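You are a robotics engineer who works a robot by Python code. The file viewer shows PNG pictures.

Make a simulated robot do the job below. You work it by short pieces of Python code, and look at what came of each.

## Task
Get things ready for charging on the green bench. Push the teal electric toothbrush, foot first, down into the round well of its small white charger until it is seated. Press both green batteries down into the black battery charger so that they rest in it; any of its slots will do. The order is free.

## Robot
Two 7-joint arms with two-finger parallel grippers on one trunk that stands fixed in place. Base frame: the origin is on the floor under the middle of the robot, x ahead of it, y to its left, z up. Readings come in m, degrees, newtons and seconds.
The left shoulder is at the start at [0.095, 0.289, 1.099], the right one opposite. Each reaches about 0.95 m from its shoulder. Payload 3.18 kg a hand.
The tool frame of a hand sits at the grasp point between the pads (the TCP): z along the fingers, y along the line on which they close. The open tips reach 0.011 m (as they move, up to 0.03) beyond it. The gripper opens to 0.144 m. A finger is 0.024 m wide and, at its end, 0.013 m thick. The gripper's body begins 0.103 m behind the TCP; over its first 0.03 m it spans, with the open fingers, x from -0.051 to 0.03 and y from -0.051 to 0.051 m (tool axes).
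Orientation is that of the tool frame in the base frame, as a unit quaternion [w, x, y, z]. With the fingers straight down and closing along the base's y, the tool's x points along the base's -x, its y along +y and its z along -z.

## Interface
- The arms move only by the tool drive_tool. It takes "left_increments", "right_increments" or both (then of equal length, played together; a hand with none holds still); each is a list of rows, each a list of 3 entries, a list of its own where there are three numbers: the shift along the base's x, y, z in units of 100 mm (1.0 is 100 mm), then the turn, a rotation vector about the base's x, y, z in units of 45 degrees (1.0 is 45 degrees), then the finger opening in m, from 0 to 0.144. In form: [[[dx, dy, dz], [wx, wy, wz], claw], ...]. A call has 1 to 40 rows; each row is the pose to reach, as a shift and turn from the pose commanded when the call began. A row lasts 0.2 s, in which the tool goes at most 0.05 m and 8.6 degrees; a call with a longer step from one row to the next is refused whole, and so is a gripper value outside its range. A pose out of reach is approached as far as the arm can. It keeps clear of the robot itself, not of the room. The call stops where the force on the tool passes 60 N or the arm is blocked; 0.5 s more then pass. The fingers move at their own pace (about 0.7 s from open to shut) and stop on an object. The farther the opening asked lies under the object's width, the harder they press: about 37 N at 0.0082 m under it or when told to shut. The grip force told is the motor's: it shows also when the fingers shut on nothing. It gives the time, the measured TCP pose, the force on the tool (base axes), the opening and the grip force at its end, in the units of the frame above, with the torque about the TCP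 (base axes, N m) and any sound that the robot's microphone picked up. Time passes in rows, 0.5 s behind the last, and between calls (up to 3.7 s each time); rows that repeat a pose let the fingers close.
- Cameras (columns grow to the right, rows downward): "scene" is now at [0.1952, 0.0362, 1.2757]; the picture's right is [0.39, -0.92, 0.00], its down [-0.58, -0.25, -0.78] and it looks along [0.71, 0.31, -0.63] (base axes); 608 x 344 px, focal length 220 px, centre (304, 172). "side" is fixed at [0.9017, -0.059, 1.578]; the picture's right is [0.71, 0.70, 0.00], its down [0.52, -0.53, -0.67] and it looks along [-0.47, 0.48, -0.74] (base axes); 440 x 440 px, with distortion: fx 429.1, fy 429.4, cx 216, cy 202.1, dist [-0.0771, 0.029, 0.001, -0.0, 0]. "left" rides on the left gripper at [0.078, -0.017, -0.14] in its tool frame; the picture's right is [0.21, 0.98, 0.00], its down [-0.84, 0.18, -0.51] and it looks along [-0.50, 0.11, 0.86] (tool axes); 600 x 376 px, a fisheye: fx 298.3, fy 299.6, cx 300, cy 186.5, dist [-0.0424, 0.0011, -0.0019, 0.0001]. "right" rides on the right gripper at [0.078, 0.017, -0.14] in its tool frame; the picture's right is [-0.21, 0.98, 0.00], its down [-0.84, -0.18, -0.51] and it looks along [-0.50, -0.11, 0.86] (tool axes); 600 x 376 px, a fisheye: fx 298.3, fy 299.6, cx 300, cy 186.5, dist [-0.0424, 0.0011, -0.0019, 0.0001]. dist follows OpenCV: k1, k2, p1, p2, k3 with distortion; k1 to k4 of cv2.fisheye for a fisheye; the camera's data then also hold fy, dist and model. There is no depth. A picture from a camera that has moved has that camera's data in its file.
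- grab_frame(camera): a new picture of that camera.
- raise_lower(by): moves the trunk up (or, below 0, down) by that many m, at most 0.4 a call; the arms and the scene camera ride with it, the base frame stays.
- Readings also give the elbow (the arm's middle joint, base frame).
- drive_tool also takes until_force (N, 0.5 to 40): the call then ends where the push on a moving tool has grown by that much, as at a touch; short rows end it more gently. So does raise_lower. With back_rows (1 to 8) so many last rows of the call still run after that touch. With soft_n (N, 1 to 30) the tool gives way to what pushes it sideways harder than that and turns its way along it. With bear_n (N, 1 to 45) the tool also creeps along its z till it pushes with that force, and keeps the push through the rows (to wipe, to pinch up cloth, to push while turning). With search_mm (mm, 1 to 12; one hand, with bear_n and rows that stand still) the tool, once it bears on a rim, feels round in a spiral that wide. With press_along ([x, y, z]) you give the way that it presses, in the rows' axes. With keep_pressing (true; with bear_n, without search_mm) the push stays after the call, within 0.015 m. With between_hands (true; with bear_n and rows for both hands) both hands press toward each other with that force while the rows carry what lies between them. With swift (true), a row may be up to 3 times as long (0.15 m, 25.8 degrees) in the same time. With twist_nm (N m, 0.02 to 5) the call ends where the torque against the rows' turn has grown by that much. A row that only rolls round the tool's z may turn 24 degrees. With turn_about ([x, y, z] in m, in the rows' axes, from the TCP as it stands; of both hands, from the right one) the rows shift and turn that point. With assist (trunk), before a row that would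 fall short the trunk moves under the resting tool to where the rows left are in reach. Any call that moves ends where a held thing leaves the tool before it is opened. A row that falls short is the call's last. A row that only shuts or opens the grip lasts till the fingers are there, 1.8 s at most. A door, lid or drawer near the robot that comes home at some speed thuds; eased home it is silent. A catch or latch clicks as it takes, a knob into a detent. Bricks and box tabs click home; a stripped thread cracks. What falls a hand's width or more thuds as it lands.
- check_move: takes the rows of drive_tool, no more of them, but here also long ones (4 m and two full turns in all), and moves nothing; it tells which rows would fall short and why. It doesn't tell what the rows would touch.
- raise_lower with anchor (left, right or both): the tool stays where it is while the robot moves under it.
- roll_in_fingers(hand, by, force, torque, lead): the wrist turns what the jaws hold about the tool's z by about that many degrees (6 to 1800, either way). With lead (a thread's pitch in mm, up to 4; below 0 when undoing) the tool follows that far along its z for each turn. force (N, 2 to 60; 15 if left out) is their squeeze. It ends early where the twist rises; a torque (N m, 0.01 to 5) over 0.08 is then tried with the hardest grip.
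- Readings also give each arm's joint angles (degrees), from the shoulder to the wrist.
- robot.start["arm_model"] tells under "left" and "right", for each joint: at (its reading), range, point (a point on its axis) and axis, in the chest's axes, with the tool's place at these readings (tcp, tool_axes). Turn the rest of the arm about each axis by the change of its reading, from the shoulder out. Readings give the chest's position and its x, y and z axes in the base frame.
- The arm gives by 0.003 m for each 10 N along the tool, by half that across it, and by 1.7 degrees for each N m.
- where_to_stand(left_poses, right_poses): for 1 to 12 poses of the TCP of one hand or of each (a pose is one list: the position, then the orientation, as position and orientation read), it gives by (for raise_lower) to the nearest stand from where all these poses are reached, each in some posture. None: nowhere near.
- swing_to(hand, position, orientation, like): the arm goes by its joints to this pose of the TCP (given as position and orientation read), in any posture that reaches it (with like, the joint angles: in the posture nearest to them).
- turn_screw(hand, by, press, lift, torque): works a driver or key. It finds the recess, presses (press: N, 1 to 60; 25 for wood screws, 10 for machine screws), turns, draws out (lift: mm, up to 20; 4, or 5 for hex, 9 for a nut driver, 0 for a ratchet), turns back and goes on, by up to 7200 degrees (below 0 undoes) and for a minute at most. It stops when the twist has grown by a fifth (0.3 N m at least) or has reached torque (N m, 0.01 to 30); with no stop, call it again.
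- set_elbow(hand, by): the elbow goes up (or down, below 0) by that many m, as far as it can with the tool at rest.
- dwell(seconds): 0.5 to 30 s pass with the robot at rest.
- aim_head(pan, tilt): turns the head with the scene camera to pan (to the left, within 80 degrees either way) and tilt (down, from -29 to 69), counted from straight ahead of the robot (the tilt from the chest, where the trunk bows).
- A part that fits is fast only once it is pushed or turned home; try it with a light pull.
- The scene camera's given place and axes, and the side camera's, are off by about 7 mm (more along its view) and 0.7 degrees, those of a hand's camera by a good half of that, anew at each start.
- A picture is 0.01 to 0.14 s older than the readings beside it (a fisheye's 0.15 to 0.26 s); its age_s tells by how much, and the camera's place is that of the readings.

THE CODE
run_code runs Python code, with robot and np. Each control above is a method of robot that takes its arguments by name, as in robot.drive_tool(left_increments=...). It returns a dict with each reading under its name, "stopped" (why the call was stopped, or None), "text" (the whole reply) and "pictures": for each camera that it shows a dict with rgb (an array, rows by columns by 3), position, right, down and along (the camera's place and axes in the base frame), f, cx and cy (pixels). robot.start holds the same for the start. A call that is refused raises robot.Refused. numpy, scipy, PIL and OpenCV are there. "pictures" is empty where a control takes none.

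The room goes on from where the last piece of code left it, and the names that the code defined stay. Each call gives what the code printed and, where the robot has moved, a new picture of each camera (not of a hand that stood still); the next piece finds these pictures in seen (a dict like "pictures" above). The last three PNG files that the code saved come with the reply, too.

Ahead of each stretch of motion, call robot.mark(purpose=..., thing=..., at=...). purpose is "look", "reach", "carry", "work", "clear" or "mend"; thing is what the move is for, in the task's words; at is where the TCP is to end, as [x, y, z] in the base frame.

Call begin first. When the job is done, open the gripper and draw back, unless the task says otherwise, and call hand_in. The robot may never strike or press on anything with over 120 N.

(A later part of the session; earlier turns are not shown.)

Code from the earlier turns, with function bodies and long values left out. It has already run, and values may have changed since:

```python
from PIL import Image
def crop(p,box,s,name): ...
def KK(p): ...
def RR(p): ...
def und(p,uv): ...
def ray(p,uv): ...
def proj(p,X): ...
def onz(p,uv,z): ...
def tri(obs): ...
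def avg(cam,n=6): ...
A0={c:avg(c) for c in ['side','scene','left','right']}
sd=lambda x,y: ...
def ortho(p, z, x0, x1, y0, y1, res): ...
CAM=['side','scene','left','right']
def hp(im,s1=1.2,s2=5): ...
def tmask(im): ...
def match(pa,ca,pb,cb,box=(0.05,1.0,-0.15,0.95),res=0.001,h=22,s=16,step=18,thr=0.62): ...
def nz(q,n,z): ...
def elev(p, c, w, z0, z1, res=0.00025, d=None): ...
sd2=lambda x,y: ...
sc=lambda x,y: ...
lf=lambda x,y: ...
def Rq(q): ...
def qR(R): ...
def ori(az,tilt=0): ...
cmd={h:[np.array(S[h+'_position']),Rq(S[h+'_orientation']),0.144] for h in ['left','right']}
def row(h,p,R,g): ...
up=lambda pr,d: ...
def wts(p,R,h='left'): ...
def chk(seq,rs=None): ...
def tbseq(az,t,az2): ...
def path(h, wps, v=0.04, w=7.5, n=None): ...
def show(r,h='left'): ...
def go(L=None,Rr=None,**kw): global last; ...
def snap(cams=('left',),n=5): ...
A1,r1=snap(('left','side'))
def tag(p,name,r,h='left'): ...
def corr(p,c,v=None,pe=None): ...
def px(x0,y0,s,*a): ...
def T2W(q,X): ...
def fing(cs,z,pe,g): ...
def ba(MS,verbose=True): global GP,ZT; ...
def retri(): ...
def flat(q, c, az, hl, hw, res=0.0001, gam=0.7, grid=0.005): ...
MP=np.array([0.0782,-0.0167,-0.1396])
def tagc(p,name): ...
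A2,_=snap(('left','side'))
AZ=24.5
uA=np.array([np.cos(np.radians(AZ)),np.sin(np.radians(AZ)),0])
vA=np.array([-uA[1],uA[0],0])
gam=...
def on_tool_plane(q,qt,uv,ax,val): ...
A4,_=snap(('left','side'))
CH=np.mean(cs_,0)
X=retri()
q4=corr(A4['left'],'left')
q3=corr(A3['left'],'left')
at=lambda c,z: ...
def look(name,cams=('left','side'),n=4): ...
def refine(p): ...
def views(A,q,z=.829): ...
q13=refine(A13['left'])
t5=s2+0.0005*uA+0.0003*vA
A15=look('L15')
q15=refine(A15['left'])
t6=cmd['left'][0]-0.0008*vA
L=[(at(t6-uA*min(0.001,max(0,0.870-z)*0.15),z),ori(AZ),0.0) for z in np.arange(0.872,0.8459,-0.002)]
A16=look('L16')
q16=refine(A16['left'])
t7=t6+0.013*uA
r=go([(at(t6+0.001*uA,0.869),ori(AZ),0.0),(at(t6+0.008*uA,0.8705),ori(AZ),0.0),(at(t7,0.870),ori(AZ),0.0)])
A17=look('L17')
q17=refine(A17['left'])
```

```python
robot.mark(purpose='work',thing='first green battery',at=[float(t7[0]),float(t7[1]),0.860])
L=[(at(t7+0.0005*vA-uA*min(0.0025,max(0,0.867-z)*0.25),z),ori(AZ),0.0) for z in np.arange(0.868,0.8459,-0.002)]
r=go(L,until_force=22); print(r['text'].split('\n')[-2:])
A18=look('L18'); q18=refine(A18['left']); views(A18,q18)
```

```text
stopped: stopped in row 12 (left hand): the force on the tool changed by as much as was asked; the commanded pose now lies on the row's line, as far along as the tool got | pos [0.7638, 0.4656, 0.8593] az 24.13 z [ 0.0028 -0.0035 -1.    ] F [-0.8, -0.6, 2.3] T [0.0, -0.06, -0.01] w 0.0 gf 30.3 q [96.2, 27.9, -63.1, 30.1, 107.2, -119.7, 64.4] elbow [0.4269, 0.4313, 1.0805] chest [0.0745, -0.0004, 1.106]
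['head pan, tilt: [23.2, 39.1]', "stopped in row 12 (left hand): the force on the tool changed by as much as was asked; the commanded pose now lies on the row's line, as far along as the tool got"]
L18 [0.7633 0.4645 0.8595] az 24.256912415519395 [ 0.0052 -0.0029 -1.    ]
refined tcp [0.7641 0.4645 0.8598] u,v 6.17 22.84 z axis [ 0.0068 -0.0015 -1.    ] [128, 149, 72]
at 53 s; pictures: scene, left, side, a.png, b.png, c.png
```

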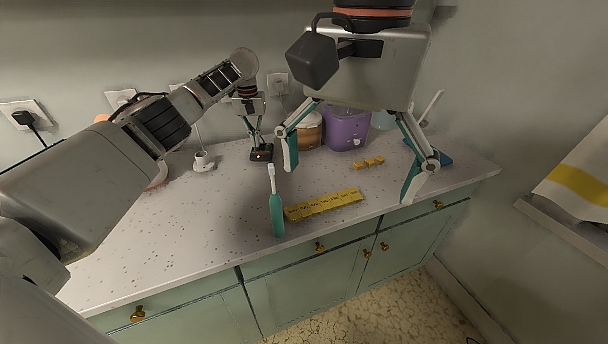

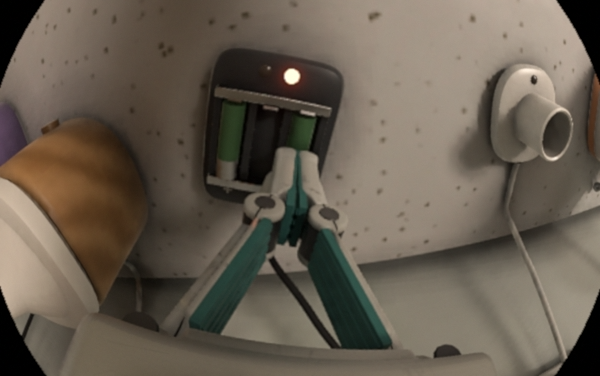

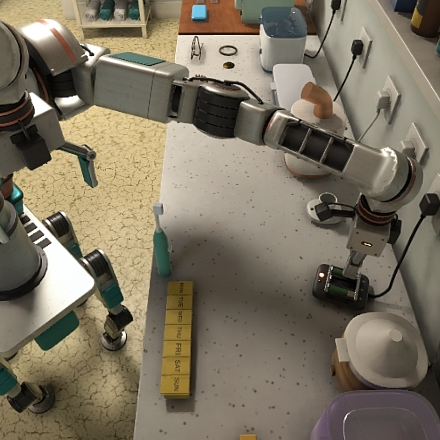

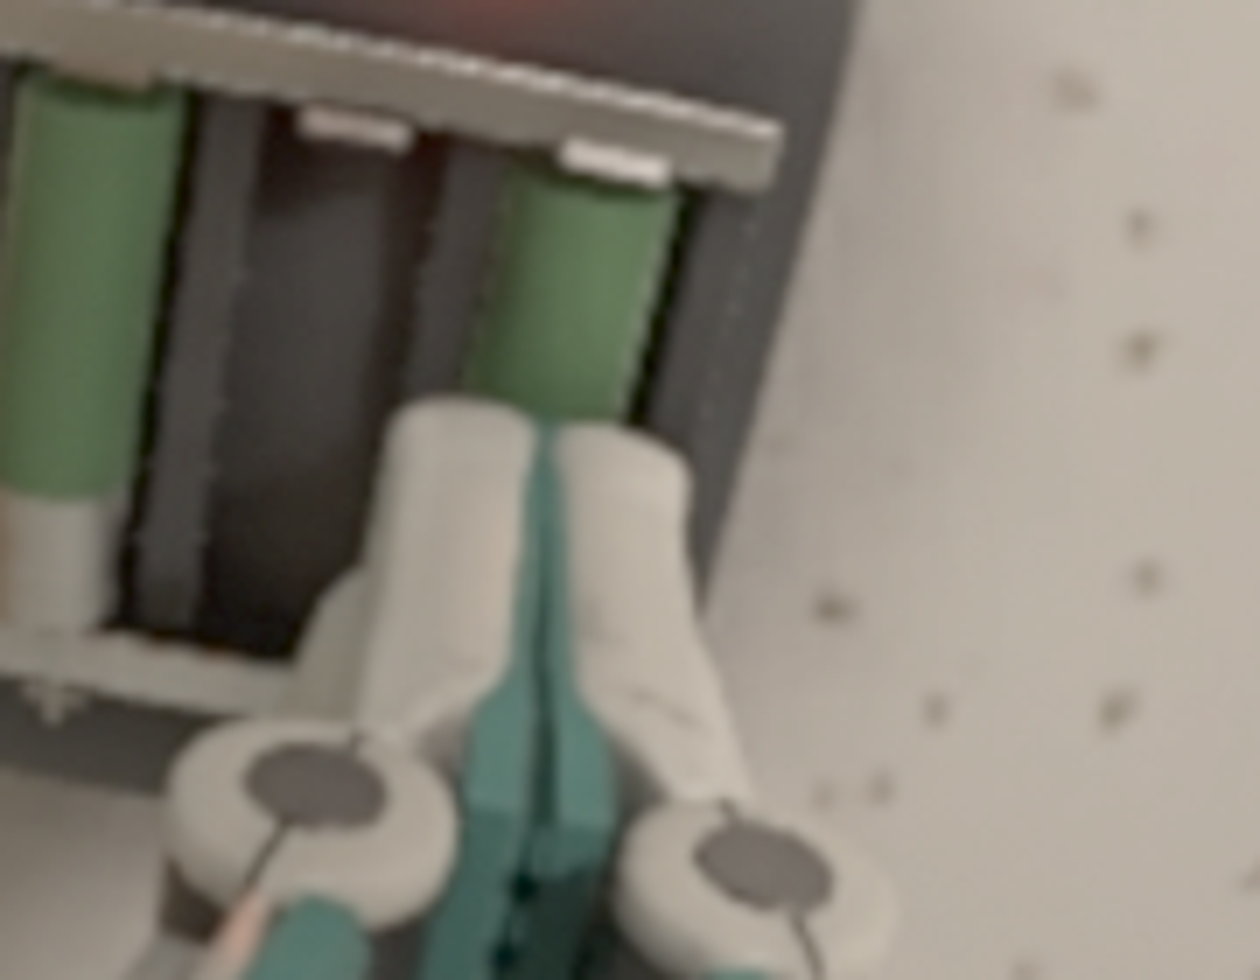

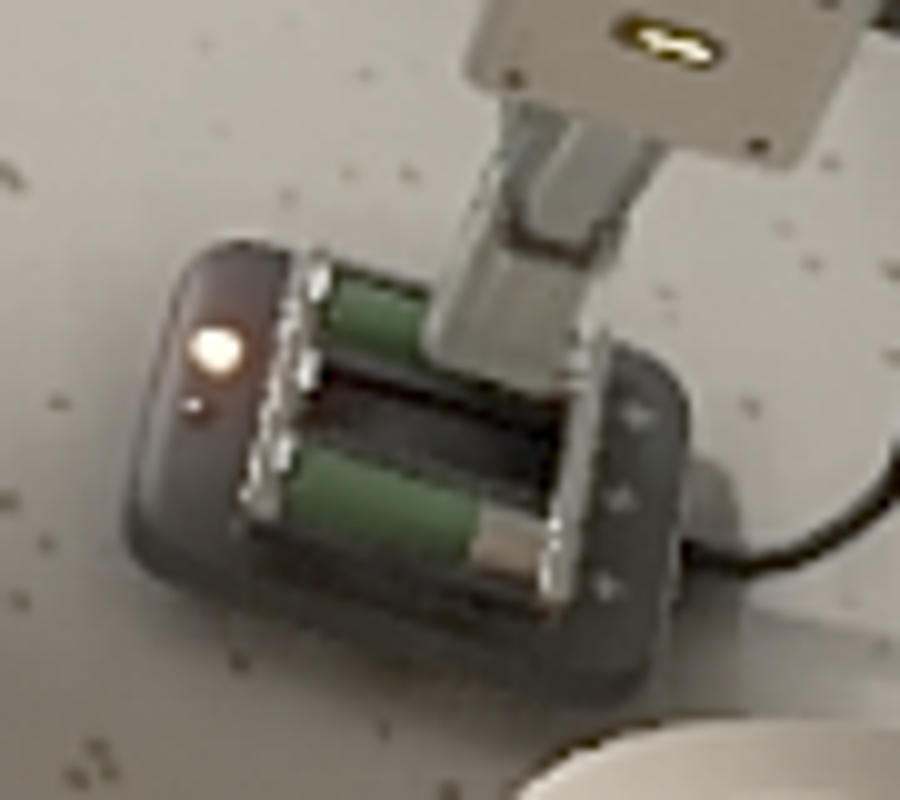

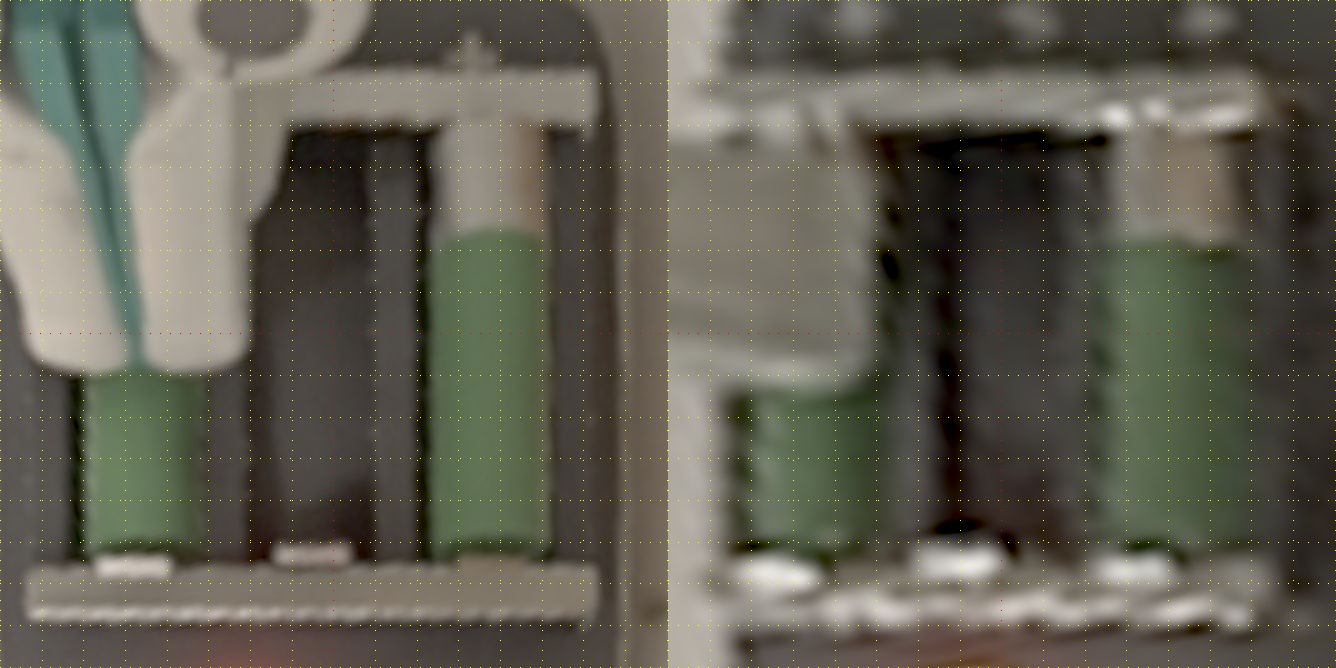

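```python
cmd['left']=[at(t7+0.0005*vA-0.0025*uA,0.860),ori(AZ),0.0]
p=at(CH-0.045*uA,0.905)
robot.mark(purpose='clear',thing='battery charger',at=list(map(float,p)))
L=path('left',[(at(t7-0.006*uA,0.88),ori(AZ),0.0),(p,ori(AZ),0.07)],v=0.022)
L=[(a,R,0.0 if i<1 else 0.07) for i,(a,R,g) in enumerate(L)]
r=go(L)
A19=look('L19'); q19=refine(A19['left']); views(A19,q19,.825)
crop(gam(A19['left']),(230,90,370,230),7,'a.png')
```

```text
stopped: None | pos [0.7274, 0.4236, 0.904] az 24.37 z [ 0.0028 -0.0035 -1.    ] F [1.1, -0.8, 0.4] T [0.01, 0.01, 0.0] w 0.0705 gf 0.1 q [95.2, 36.2, -63.7, 54.9, 120.8, -132.0, 87.8] elbow [0.4045, 0.4822, 1.0788] chest [0.0746, -0.0002, 1.1064]
L19 [0.7288 0.4229 0.903 ] az 24.382820614431857 [ 0.0006 -0.0043 -1.    ]
refined tcp [0.7274 0.4236 0.9031] u,v -44.14 0.87 z axis [ 0.0017 -0.0036 -1.    ] [220, 165, 127]
at 56 s; pictures: scene, left, side, b.png, c.png, a.png
```

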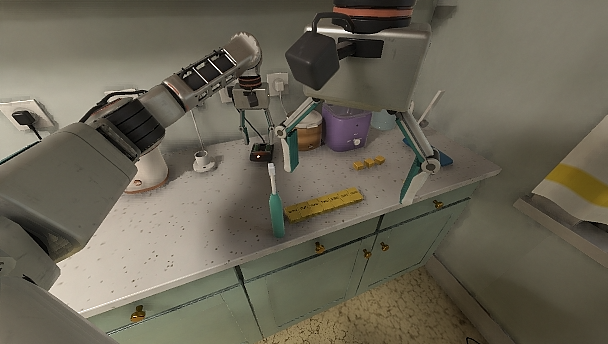

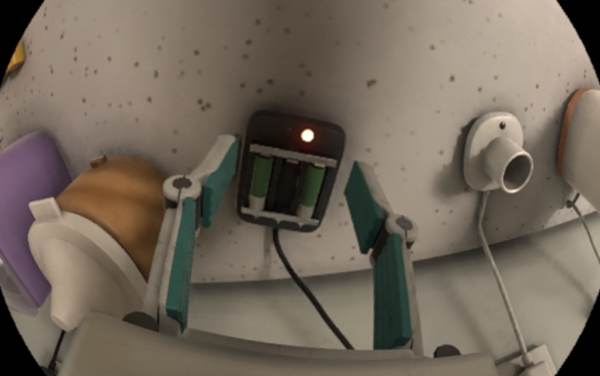

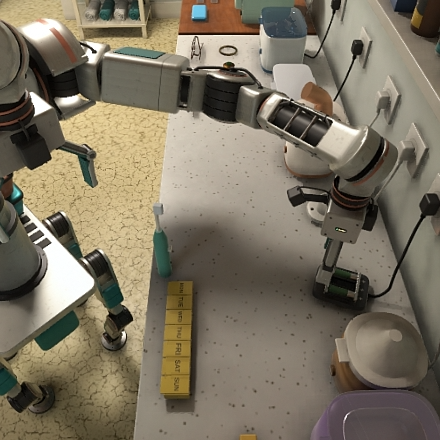

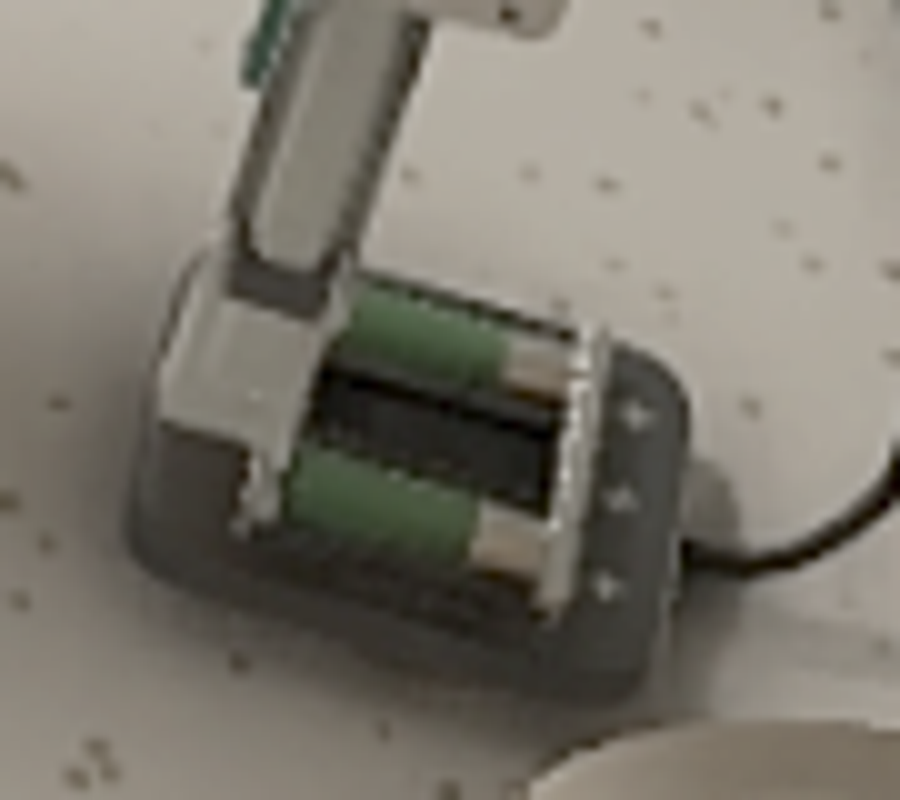

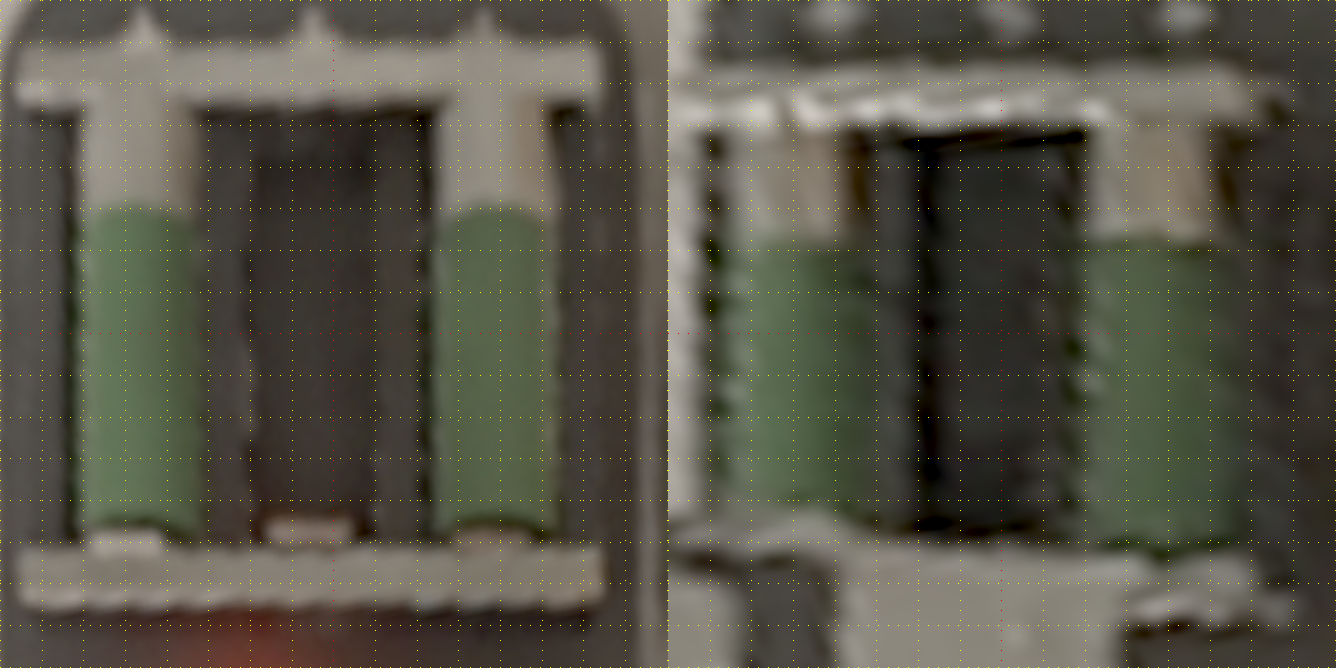

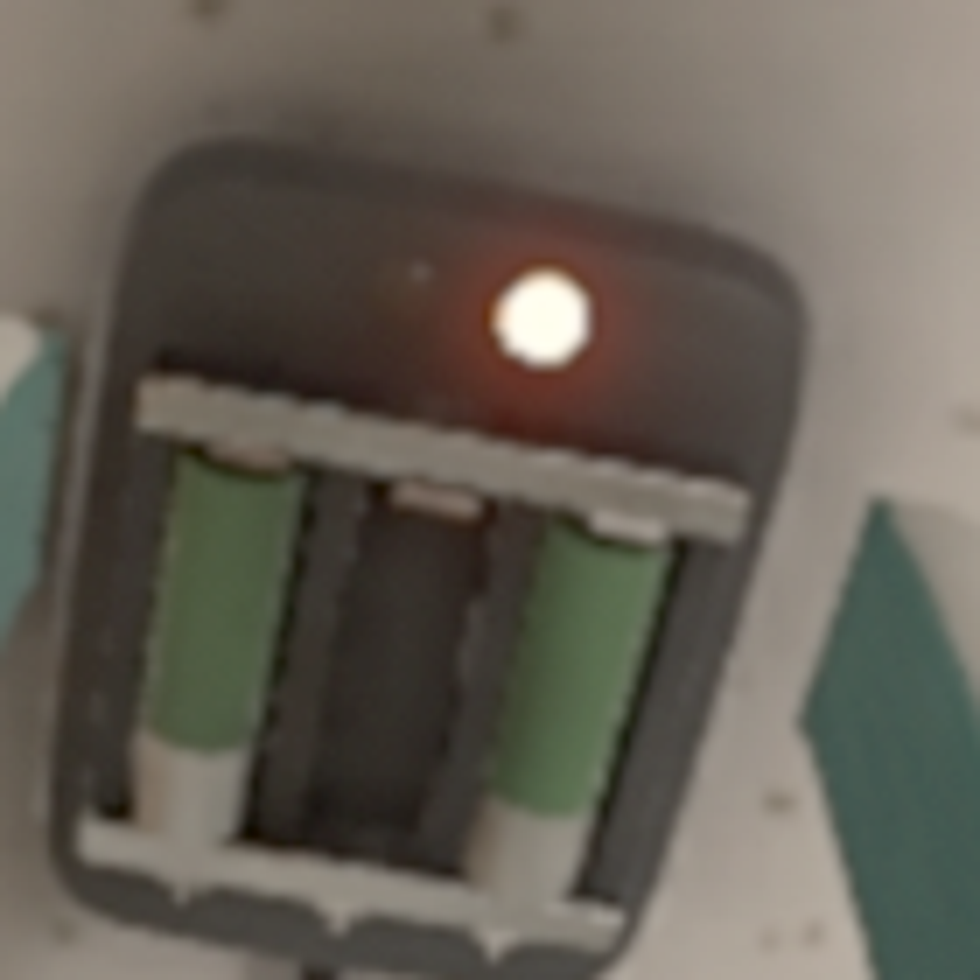

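```python
C0={c:corr(A0[c],c) for c in CAM}; q1=corr(A1['left'],'left'); q2=corr(A2['left'],'left')
TB=np.array([0.4757,0.2166])
Image.fromarray(np.hstack([elev(q,TB,0.035,0.785,1.035) for q in (corr(A19['side'],'side'),C0['scene'],C0['left'],q1,q2)])).save('a.png')
WELL=X['well']
qs_=[q1,q3,q4,q13,q19,C0['side']]
ims=[flat(q,WELL,0,.025,.025,res=.0001,gam=.7) for q in qs_]
Image.fromarray(np.vstack([np.hstack(ims[:3]),np.hstack(ims[3:])])).save('b.png')
crop(gam(A4['left']),(470,5,600,145),7,'c.png')
TAZ,TT=12,24
RT=ori(TAZ,TT); zT=RT.as_matrix()[:,2]; fT=np.array([np.cos(np.radians(TAZ)),np.sin(np.radians(TAZ)),0])
gT=np.array([*TB,0.906])-0.012*zT; print(gT)
L=path('left',[([0.65,0.31,0.995],ori(18,10),0.07),(at(gT+0.075*fT,1.005),ori(TAZ,20),0.07)],v=0.04)
R0=cmd['right']; Rr=path('right',[(R0[0]+[0,-0.13,0],R0[1],0.144)],n=len(L))
R2=ori(30,TT); wT=at(WELL,0.906+0.062)-0.012*R2.as_matrix()[:,2]
rest=[(at(gT,0.985),RT,.07),(gT,RT,.07),(gT+[0,0,.07],RT,.02),(wT,R2,.02),(wT-[0,0,.05],R2,.02)]
print(len(L),len(Rr),robot.check_move(left_increments=[row('left',*a) for a in L+rest],right_increments=[row('right',*a) for a in Rr+[Rr[-1]]*len(rest)])['text'])
```

```text
[0.4709 0.2156 0.917 ]
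10 10 every row is in reach
at 56 s; pictures: scene, side, a.png, b.png, c.png
```

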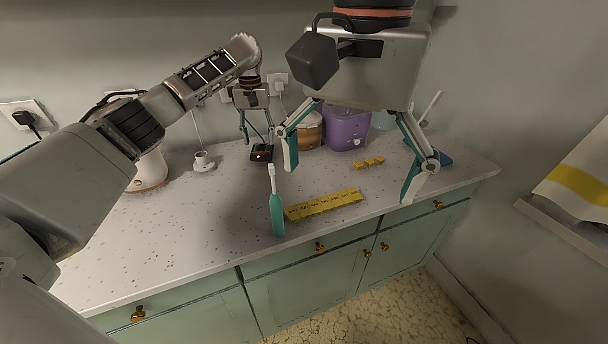

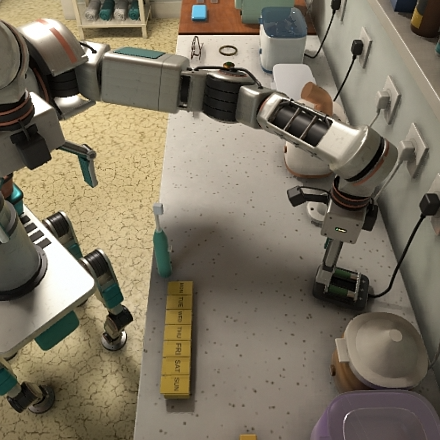

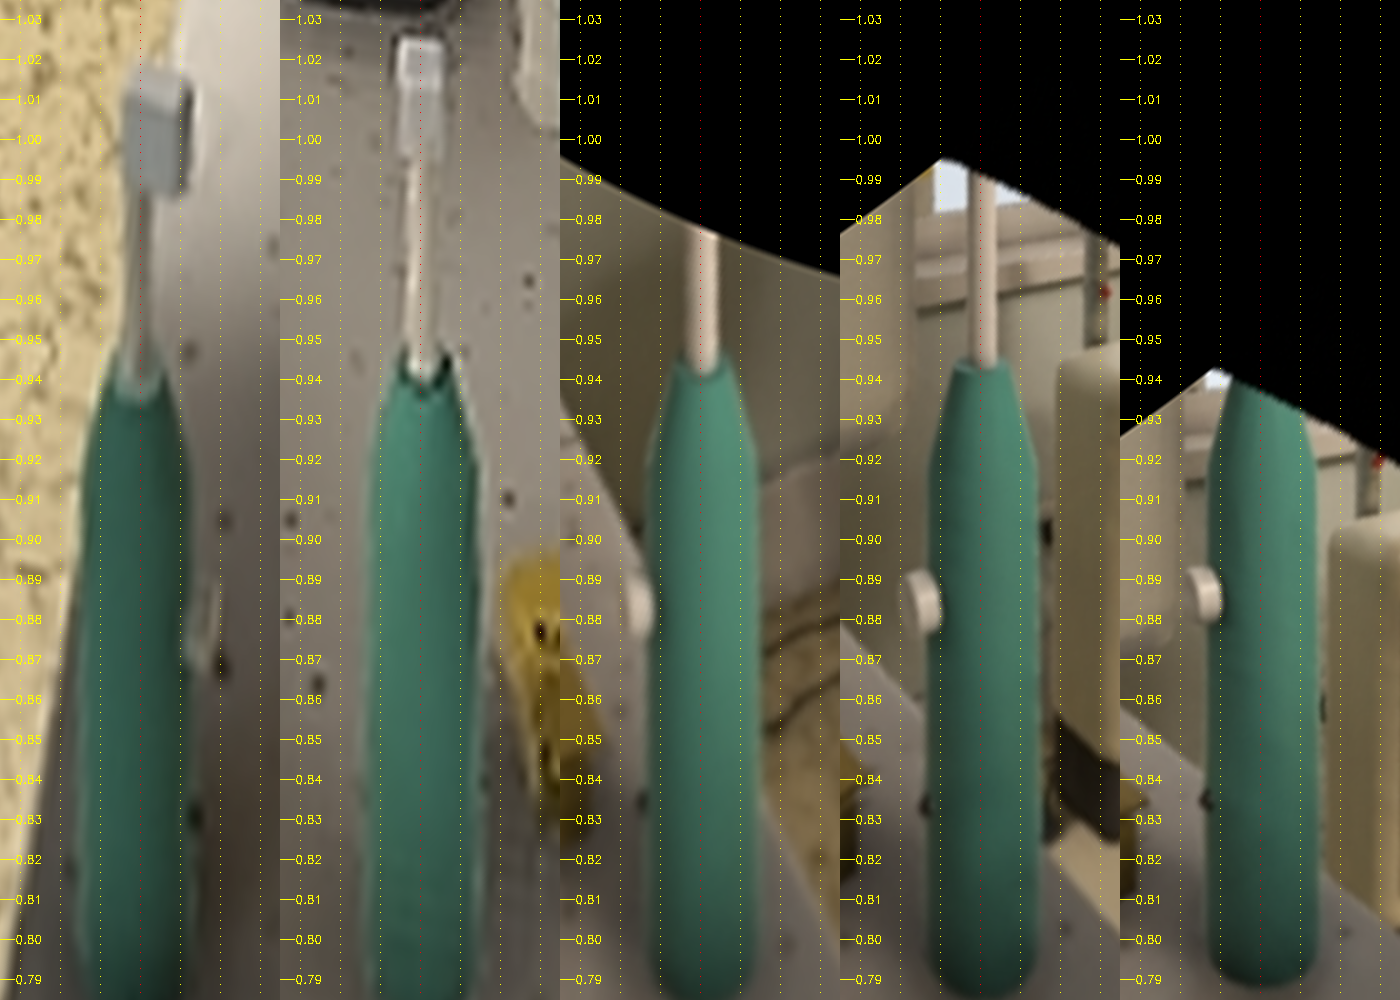

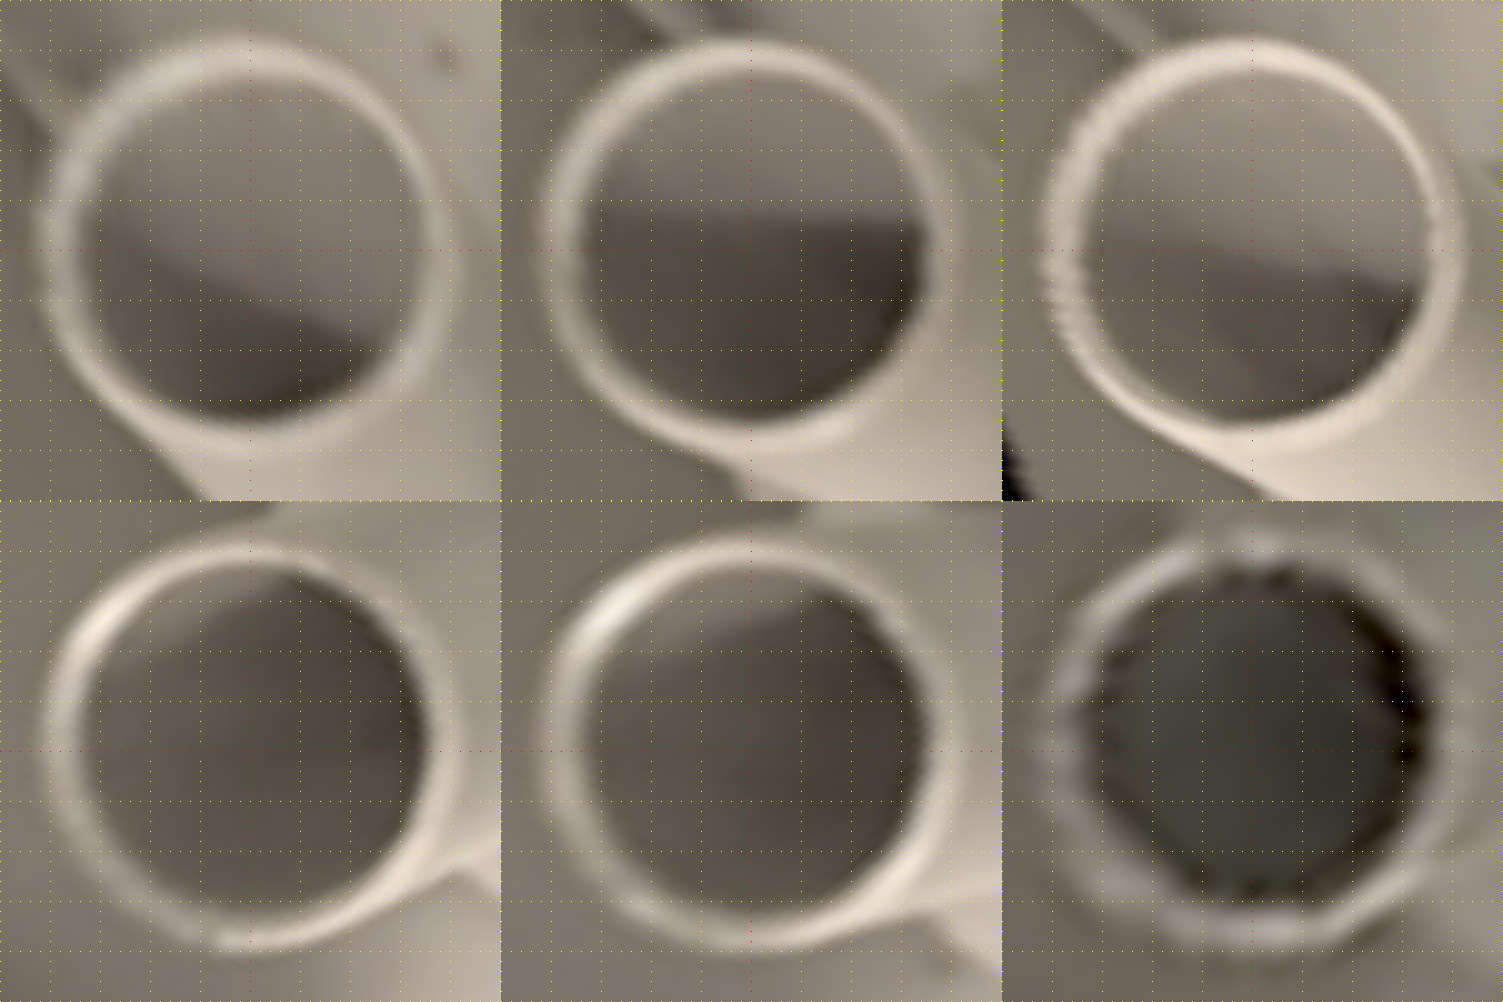

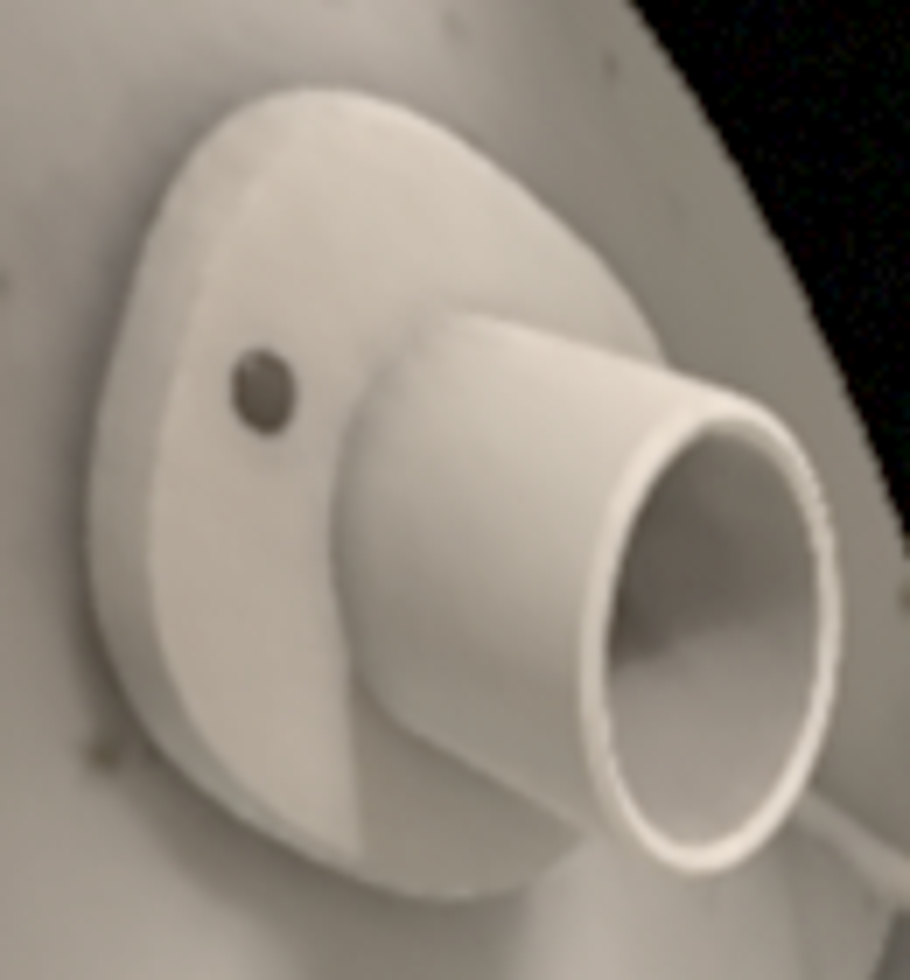

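```python
TB=np.array([0.4751,0.2163]); WELL=np.array([0.6197,0.5902,0.851])
gT=np.array([*TB,0.907])-0.012*zT
L=path('left',[([0.65,0.31,0.995],ori(18,10),0.07),(at(gT+0.075*fT,1.01),ori(TAZ,20),0.07),(at(gT+0.012*fT,0.985),RT,0.07),(at(gT,0.94),RT,0.06)],v=0.035)
Rr=path('right',[(R0[0]+[0,-0.13,0],R0[1],0.144)],n=8); Rr+= [Rr[-1]]*(len(L)-len(Rr))
t=robot.check_move(left_increments=[row('left',*a) for a in L],right_increments=[row('right',*a) for a in Rr])['text']; print(len(L),t)
top=np.array([0.478,0.218,1.016])
print('camera to brush head',min(np.linalg.norm(p+R.apply(MP)-top) for p,R,g in L))
if t.startswith('every'):
    robot.mark(purpose='reach',thing='teal electric toothbrush',at=list(map(float,gT)))
    r=go(L,Rr)
    A20=look('L20'); q20=refine(A20['left']); print(gT)
    Image.fromarray(np.hstack([elev(q,TB,0.06,0.785,1.06,res=.0003,d=d) for q,d in ((corr(A20['side'],'side'),None),(q20,fT))])).save('a.png')
```

```text
15 every row is in reach
camera to brush head 0.10413683889775922
stopped: None | pos [0.471, 0.2166, 0.9377] az 12.00 z [ 0.3979  0.0869 -0.9133] F [-0.6, 0.6, -0.7] T [0.02, -0.03, -0.02] w 0.0601 gf 0.0 q [107.2, 46.2, -81.5, 139.8, 122.9, -126.5, 147.6] elbow [0.3651, 0.5306, 1.1297] chest [0.0745, -0.0002, 1.1065]
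stopped: None | pos [0.4154, -0.0667, 1.095] az -0.11 z [-0.    -0.002 -1.   ] F [-0.7, -0.2, 0.1] T [0.01, 0.01, 0.0] w 0.1437 gf 0.1 q [135.1, 22.4, -85.4, 108.5, -95.1, 117.9, -130.4] elbow [0.3851, -0.399, 1.2949] chest [0.0745, -0.0002, 1.1065]
L20 [0.4709 0.2152 0.938 ] az 11.935720233146057 [ 0.3967  0.0849 -0.914 ]
refined tcp [0.472  0.2149 0.9383] u,v -363.07 -83.1 z axis [ 0.3989  0.0868 -0.9129] [351, 66, 179]
[0.4703 0.2153 0.918 ]
at 59 s; pictures: scene, right, left, side, a.png
```

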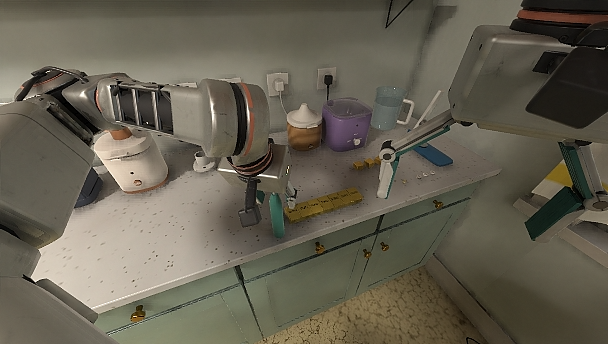

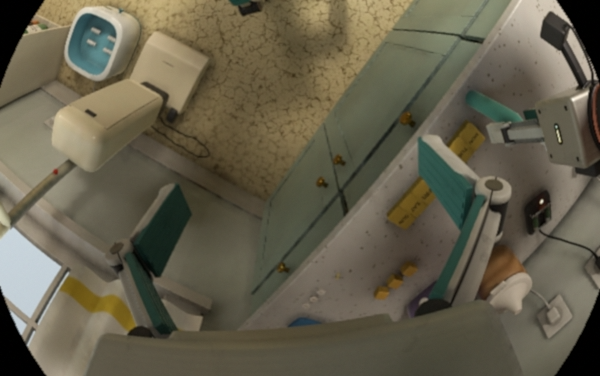

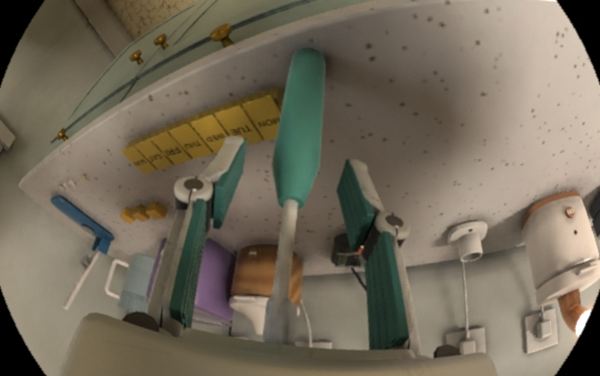

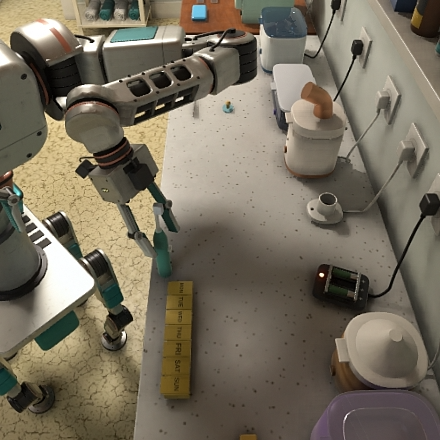

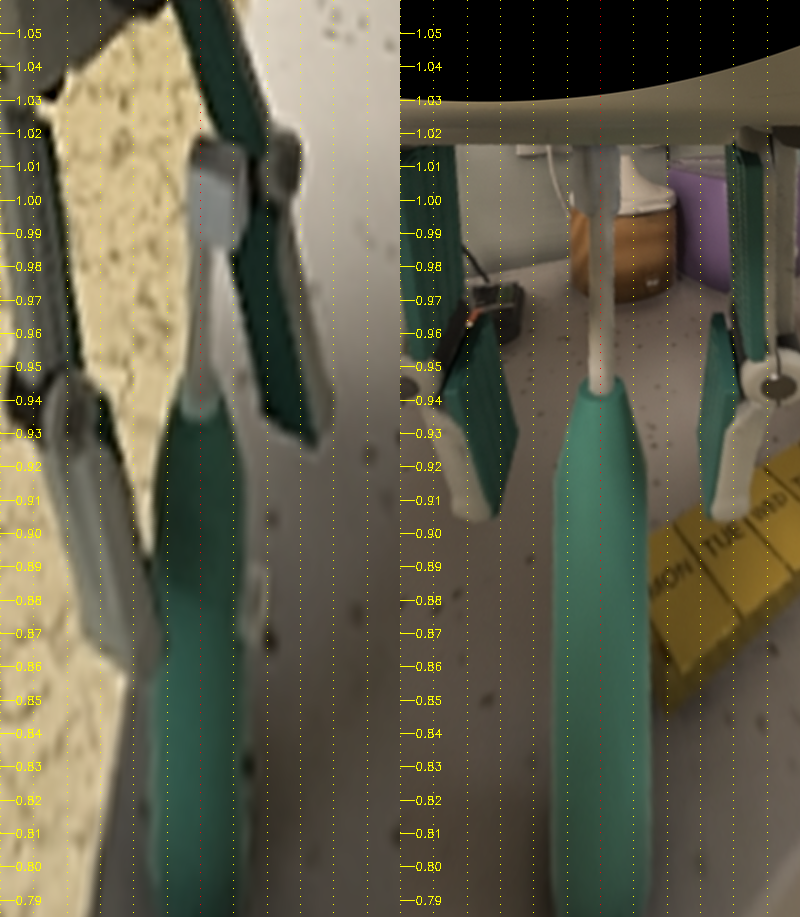

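```python
gg=gT+[-0.001,0.0006,0.001]
r=go([(gg+[0,0,.013],RT,0.052),(gg+[0,0,.005],RT,0.045),(gg,RT,0.04),(gg,RT,0.032),(gg,RT,0.018)])
A21=look('L21'); q21=refine(A21['left'])
Image.fromarray(np.hstack([elev(q,TB,0.06,0.775,1.06,res=.0003,d=d) for q,d in ((corr(A21['side'],'side'),None),(q21,fT))])).save('a.png')
crop(gam(A21['side'],.8),(90,140,210,290),7,'b.png')
```

```text
stopped: None | pos [0.4698, 0.2164, 0.9187] az 11.98 z [ 0.3964  0.0848 -0.9142] F [-0.2, 0.1, 1.2] T [0.0, 0.01, -0.01] w 0.0284 gf 33.9 q [102.8, 46.4, -81.3, 140.6, 119.3, -127.1, 148.1] elbow [0.3649, 0.5326, 1.1114] chest [0.0743, -0.0002, 1.1068]
L21 [0.4705 0.2155 0.9174] az 12.02313847660693 [ 0.3958  0.084  -0.9145]
refined tcp [0.4709 0.2156 0.9173] u,v -363.83 -82.07 z axis [ 0.3976  0.0846 -0.9136] [370, 91, 220]
at 61 s; pictures: scene, left, side, a.png, b.png
```

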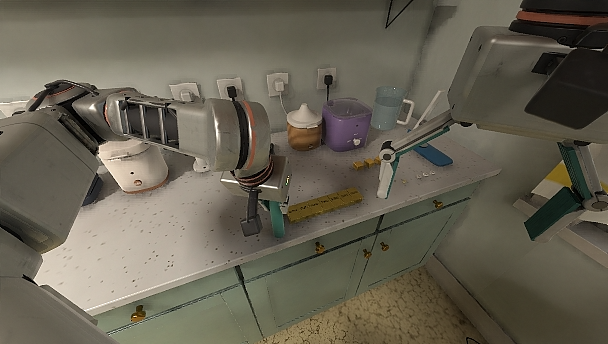

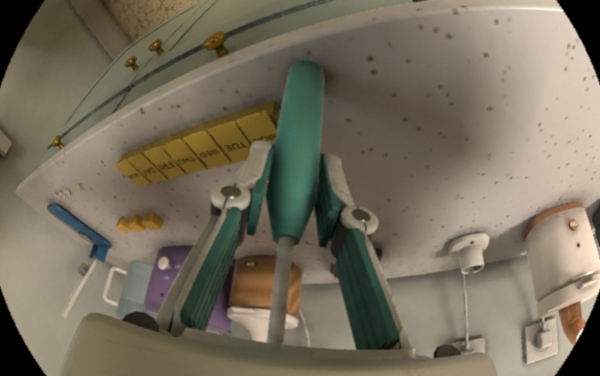

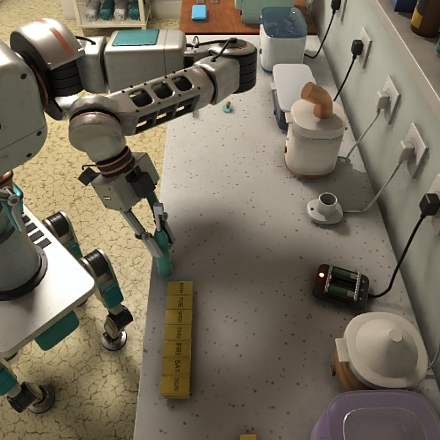

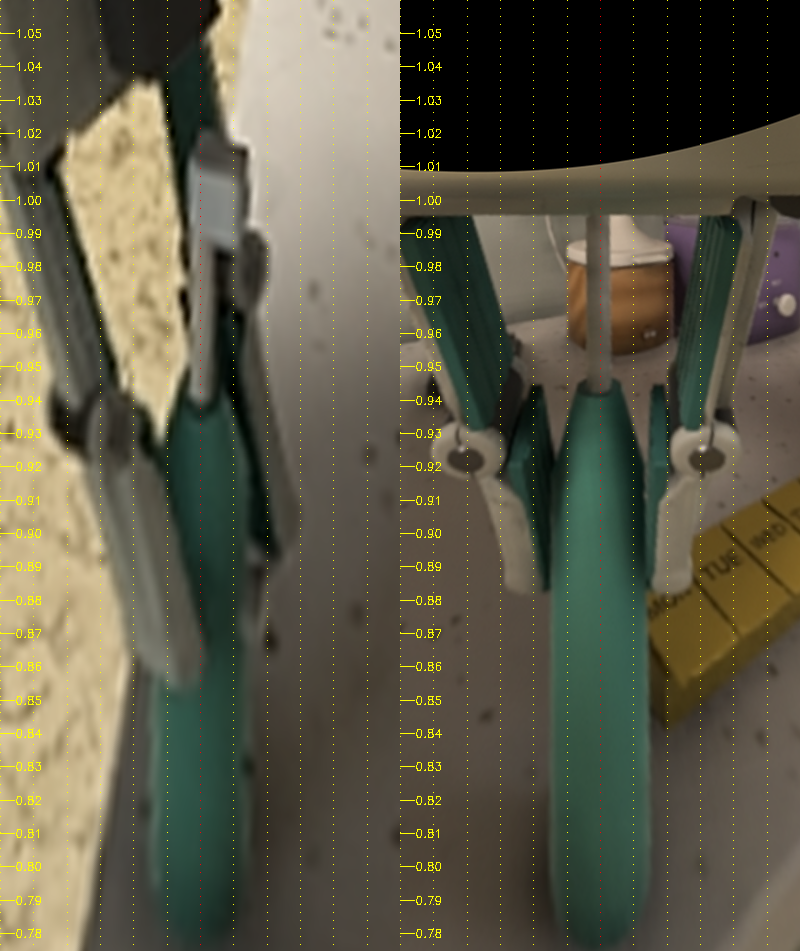

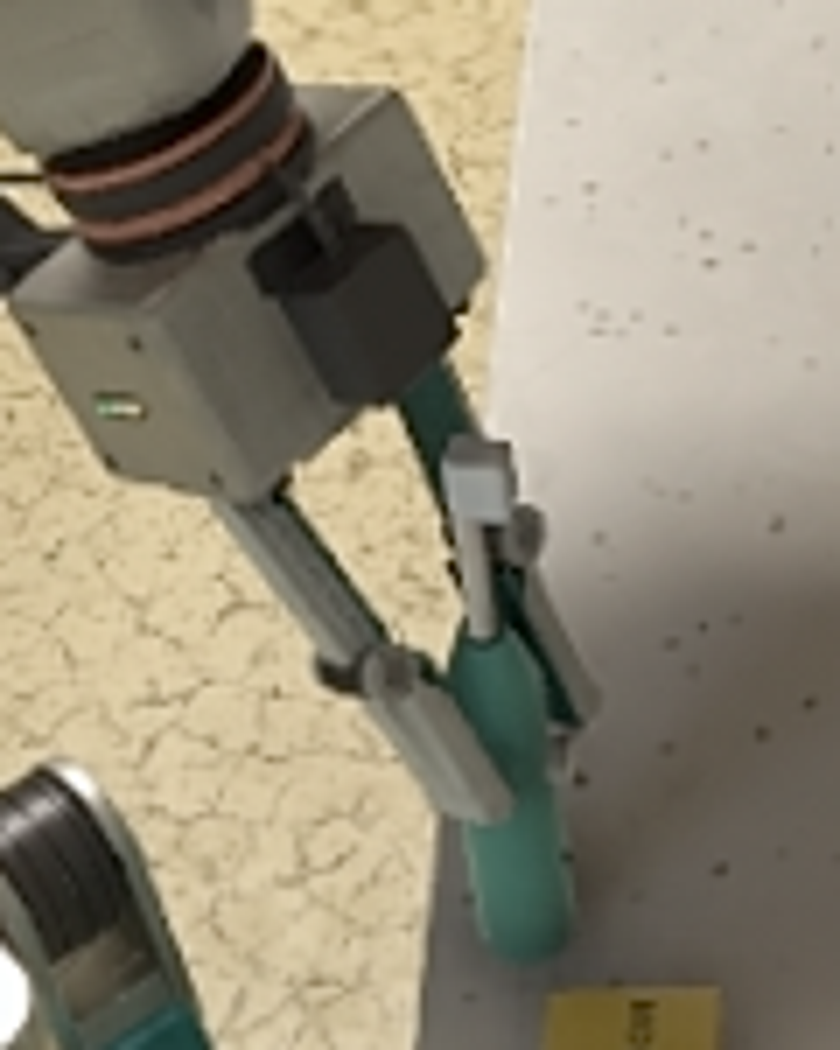

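```python
WAZ=28; R2=ori(WAZ,TT); f2=np.array([np.cos(np.radians(WAZ)),np.sin(np.radians(WAZ)),0])
wT=at(WELL-0.0043*f2-[0.001,0,0],gg[2]+0.063)
L=path('left',[(gg+[0.0,0.006,.03],RT,0.018),(at(gg+0.45*(wT-gg),gg[2]+0.07),ori(20,TT),0.018),(at(gg+0.9*(wT-gg),gg[2]+0.075),R2,0.018),(wT,R2,0.018)],v=0.03)
t=robot.check_move(left_increments=[row('left',*a) for a in L])['text']; print(len(L),t)
if t.startswith('every'):
    robot.mark(purpose='carry',thing='teal electric toothbrush',at=list(map(float,wT)))
    r=go(L)
    A22=look('L22'); q22=refine(A22['left']); print(wT)
    def wviews(A,q):
        Image.fromarray(np.hstack([elev(k,WELL,0.05,0.78,1.09,res=.00028,d=d) for k,d in ((corr(A['side'],'side'),None),(q,f2))])).save('a.png')
        crop(gam(A['side'],.8),(270,80,390,240),7,'b.png')
    wviews(A22,q22)
```

```text
18 every row is in reach
stopped: None | pos [0.6145, 0.588, 0.9818] az 27.95 z [ 0.3594  0.1922 -0.9132] F [-0.1, -0.6, -1.8] T [0.01, -0.02, 0.01] w 0.0284 gf 34.3 q [95.1, 74.3, -64.2, 96.9, 109.7, -114.1, 84.2] elbow [0.2178, 0.6299, 1.0995] chest [0.0747, -0.0002, 1.1062]
L22 [0.6145 0.5885 0.9821] az 28.094994562160583 [ 0.3558  0.1946 -0.9141]
refined tcp [0.6142 0.5879 0.9809] u,v -79.07 197.33 z axis [ 0.3551  0.1928 -0.9147] [117, 101, 60]
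[0.6149 0.5882 0.982 ]
at 65 s; pictures: scene, left, side, a.png, b.png
```

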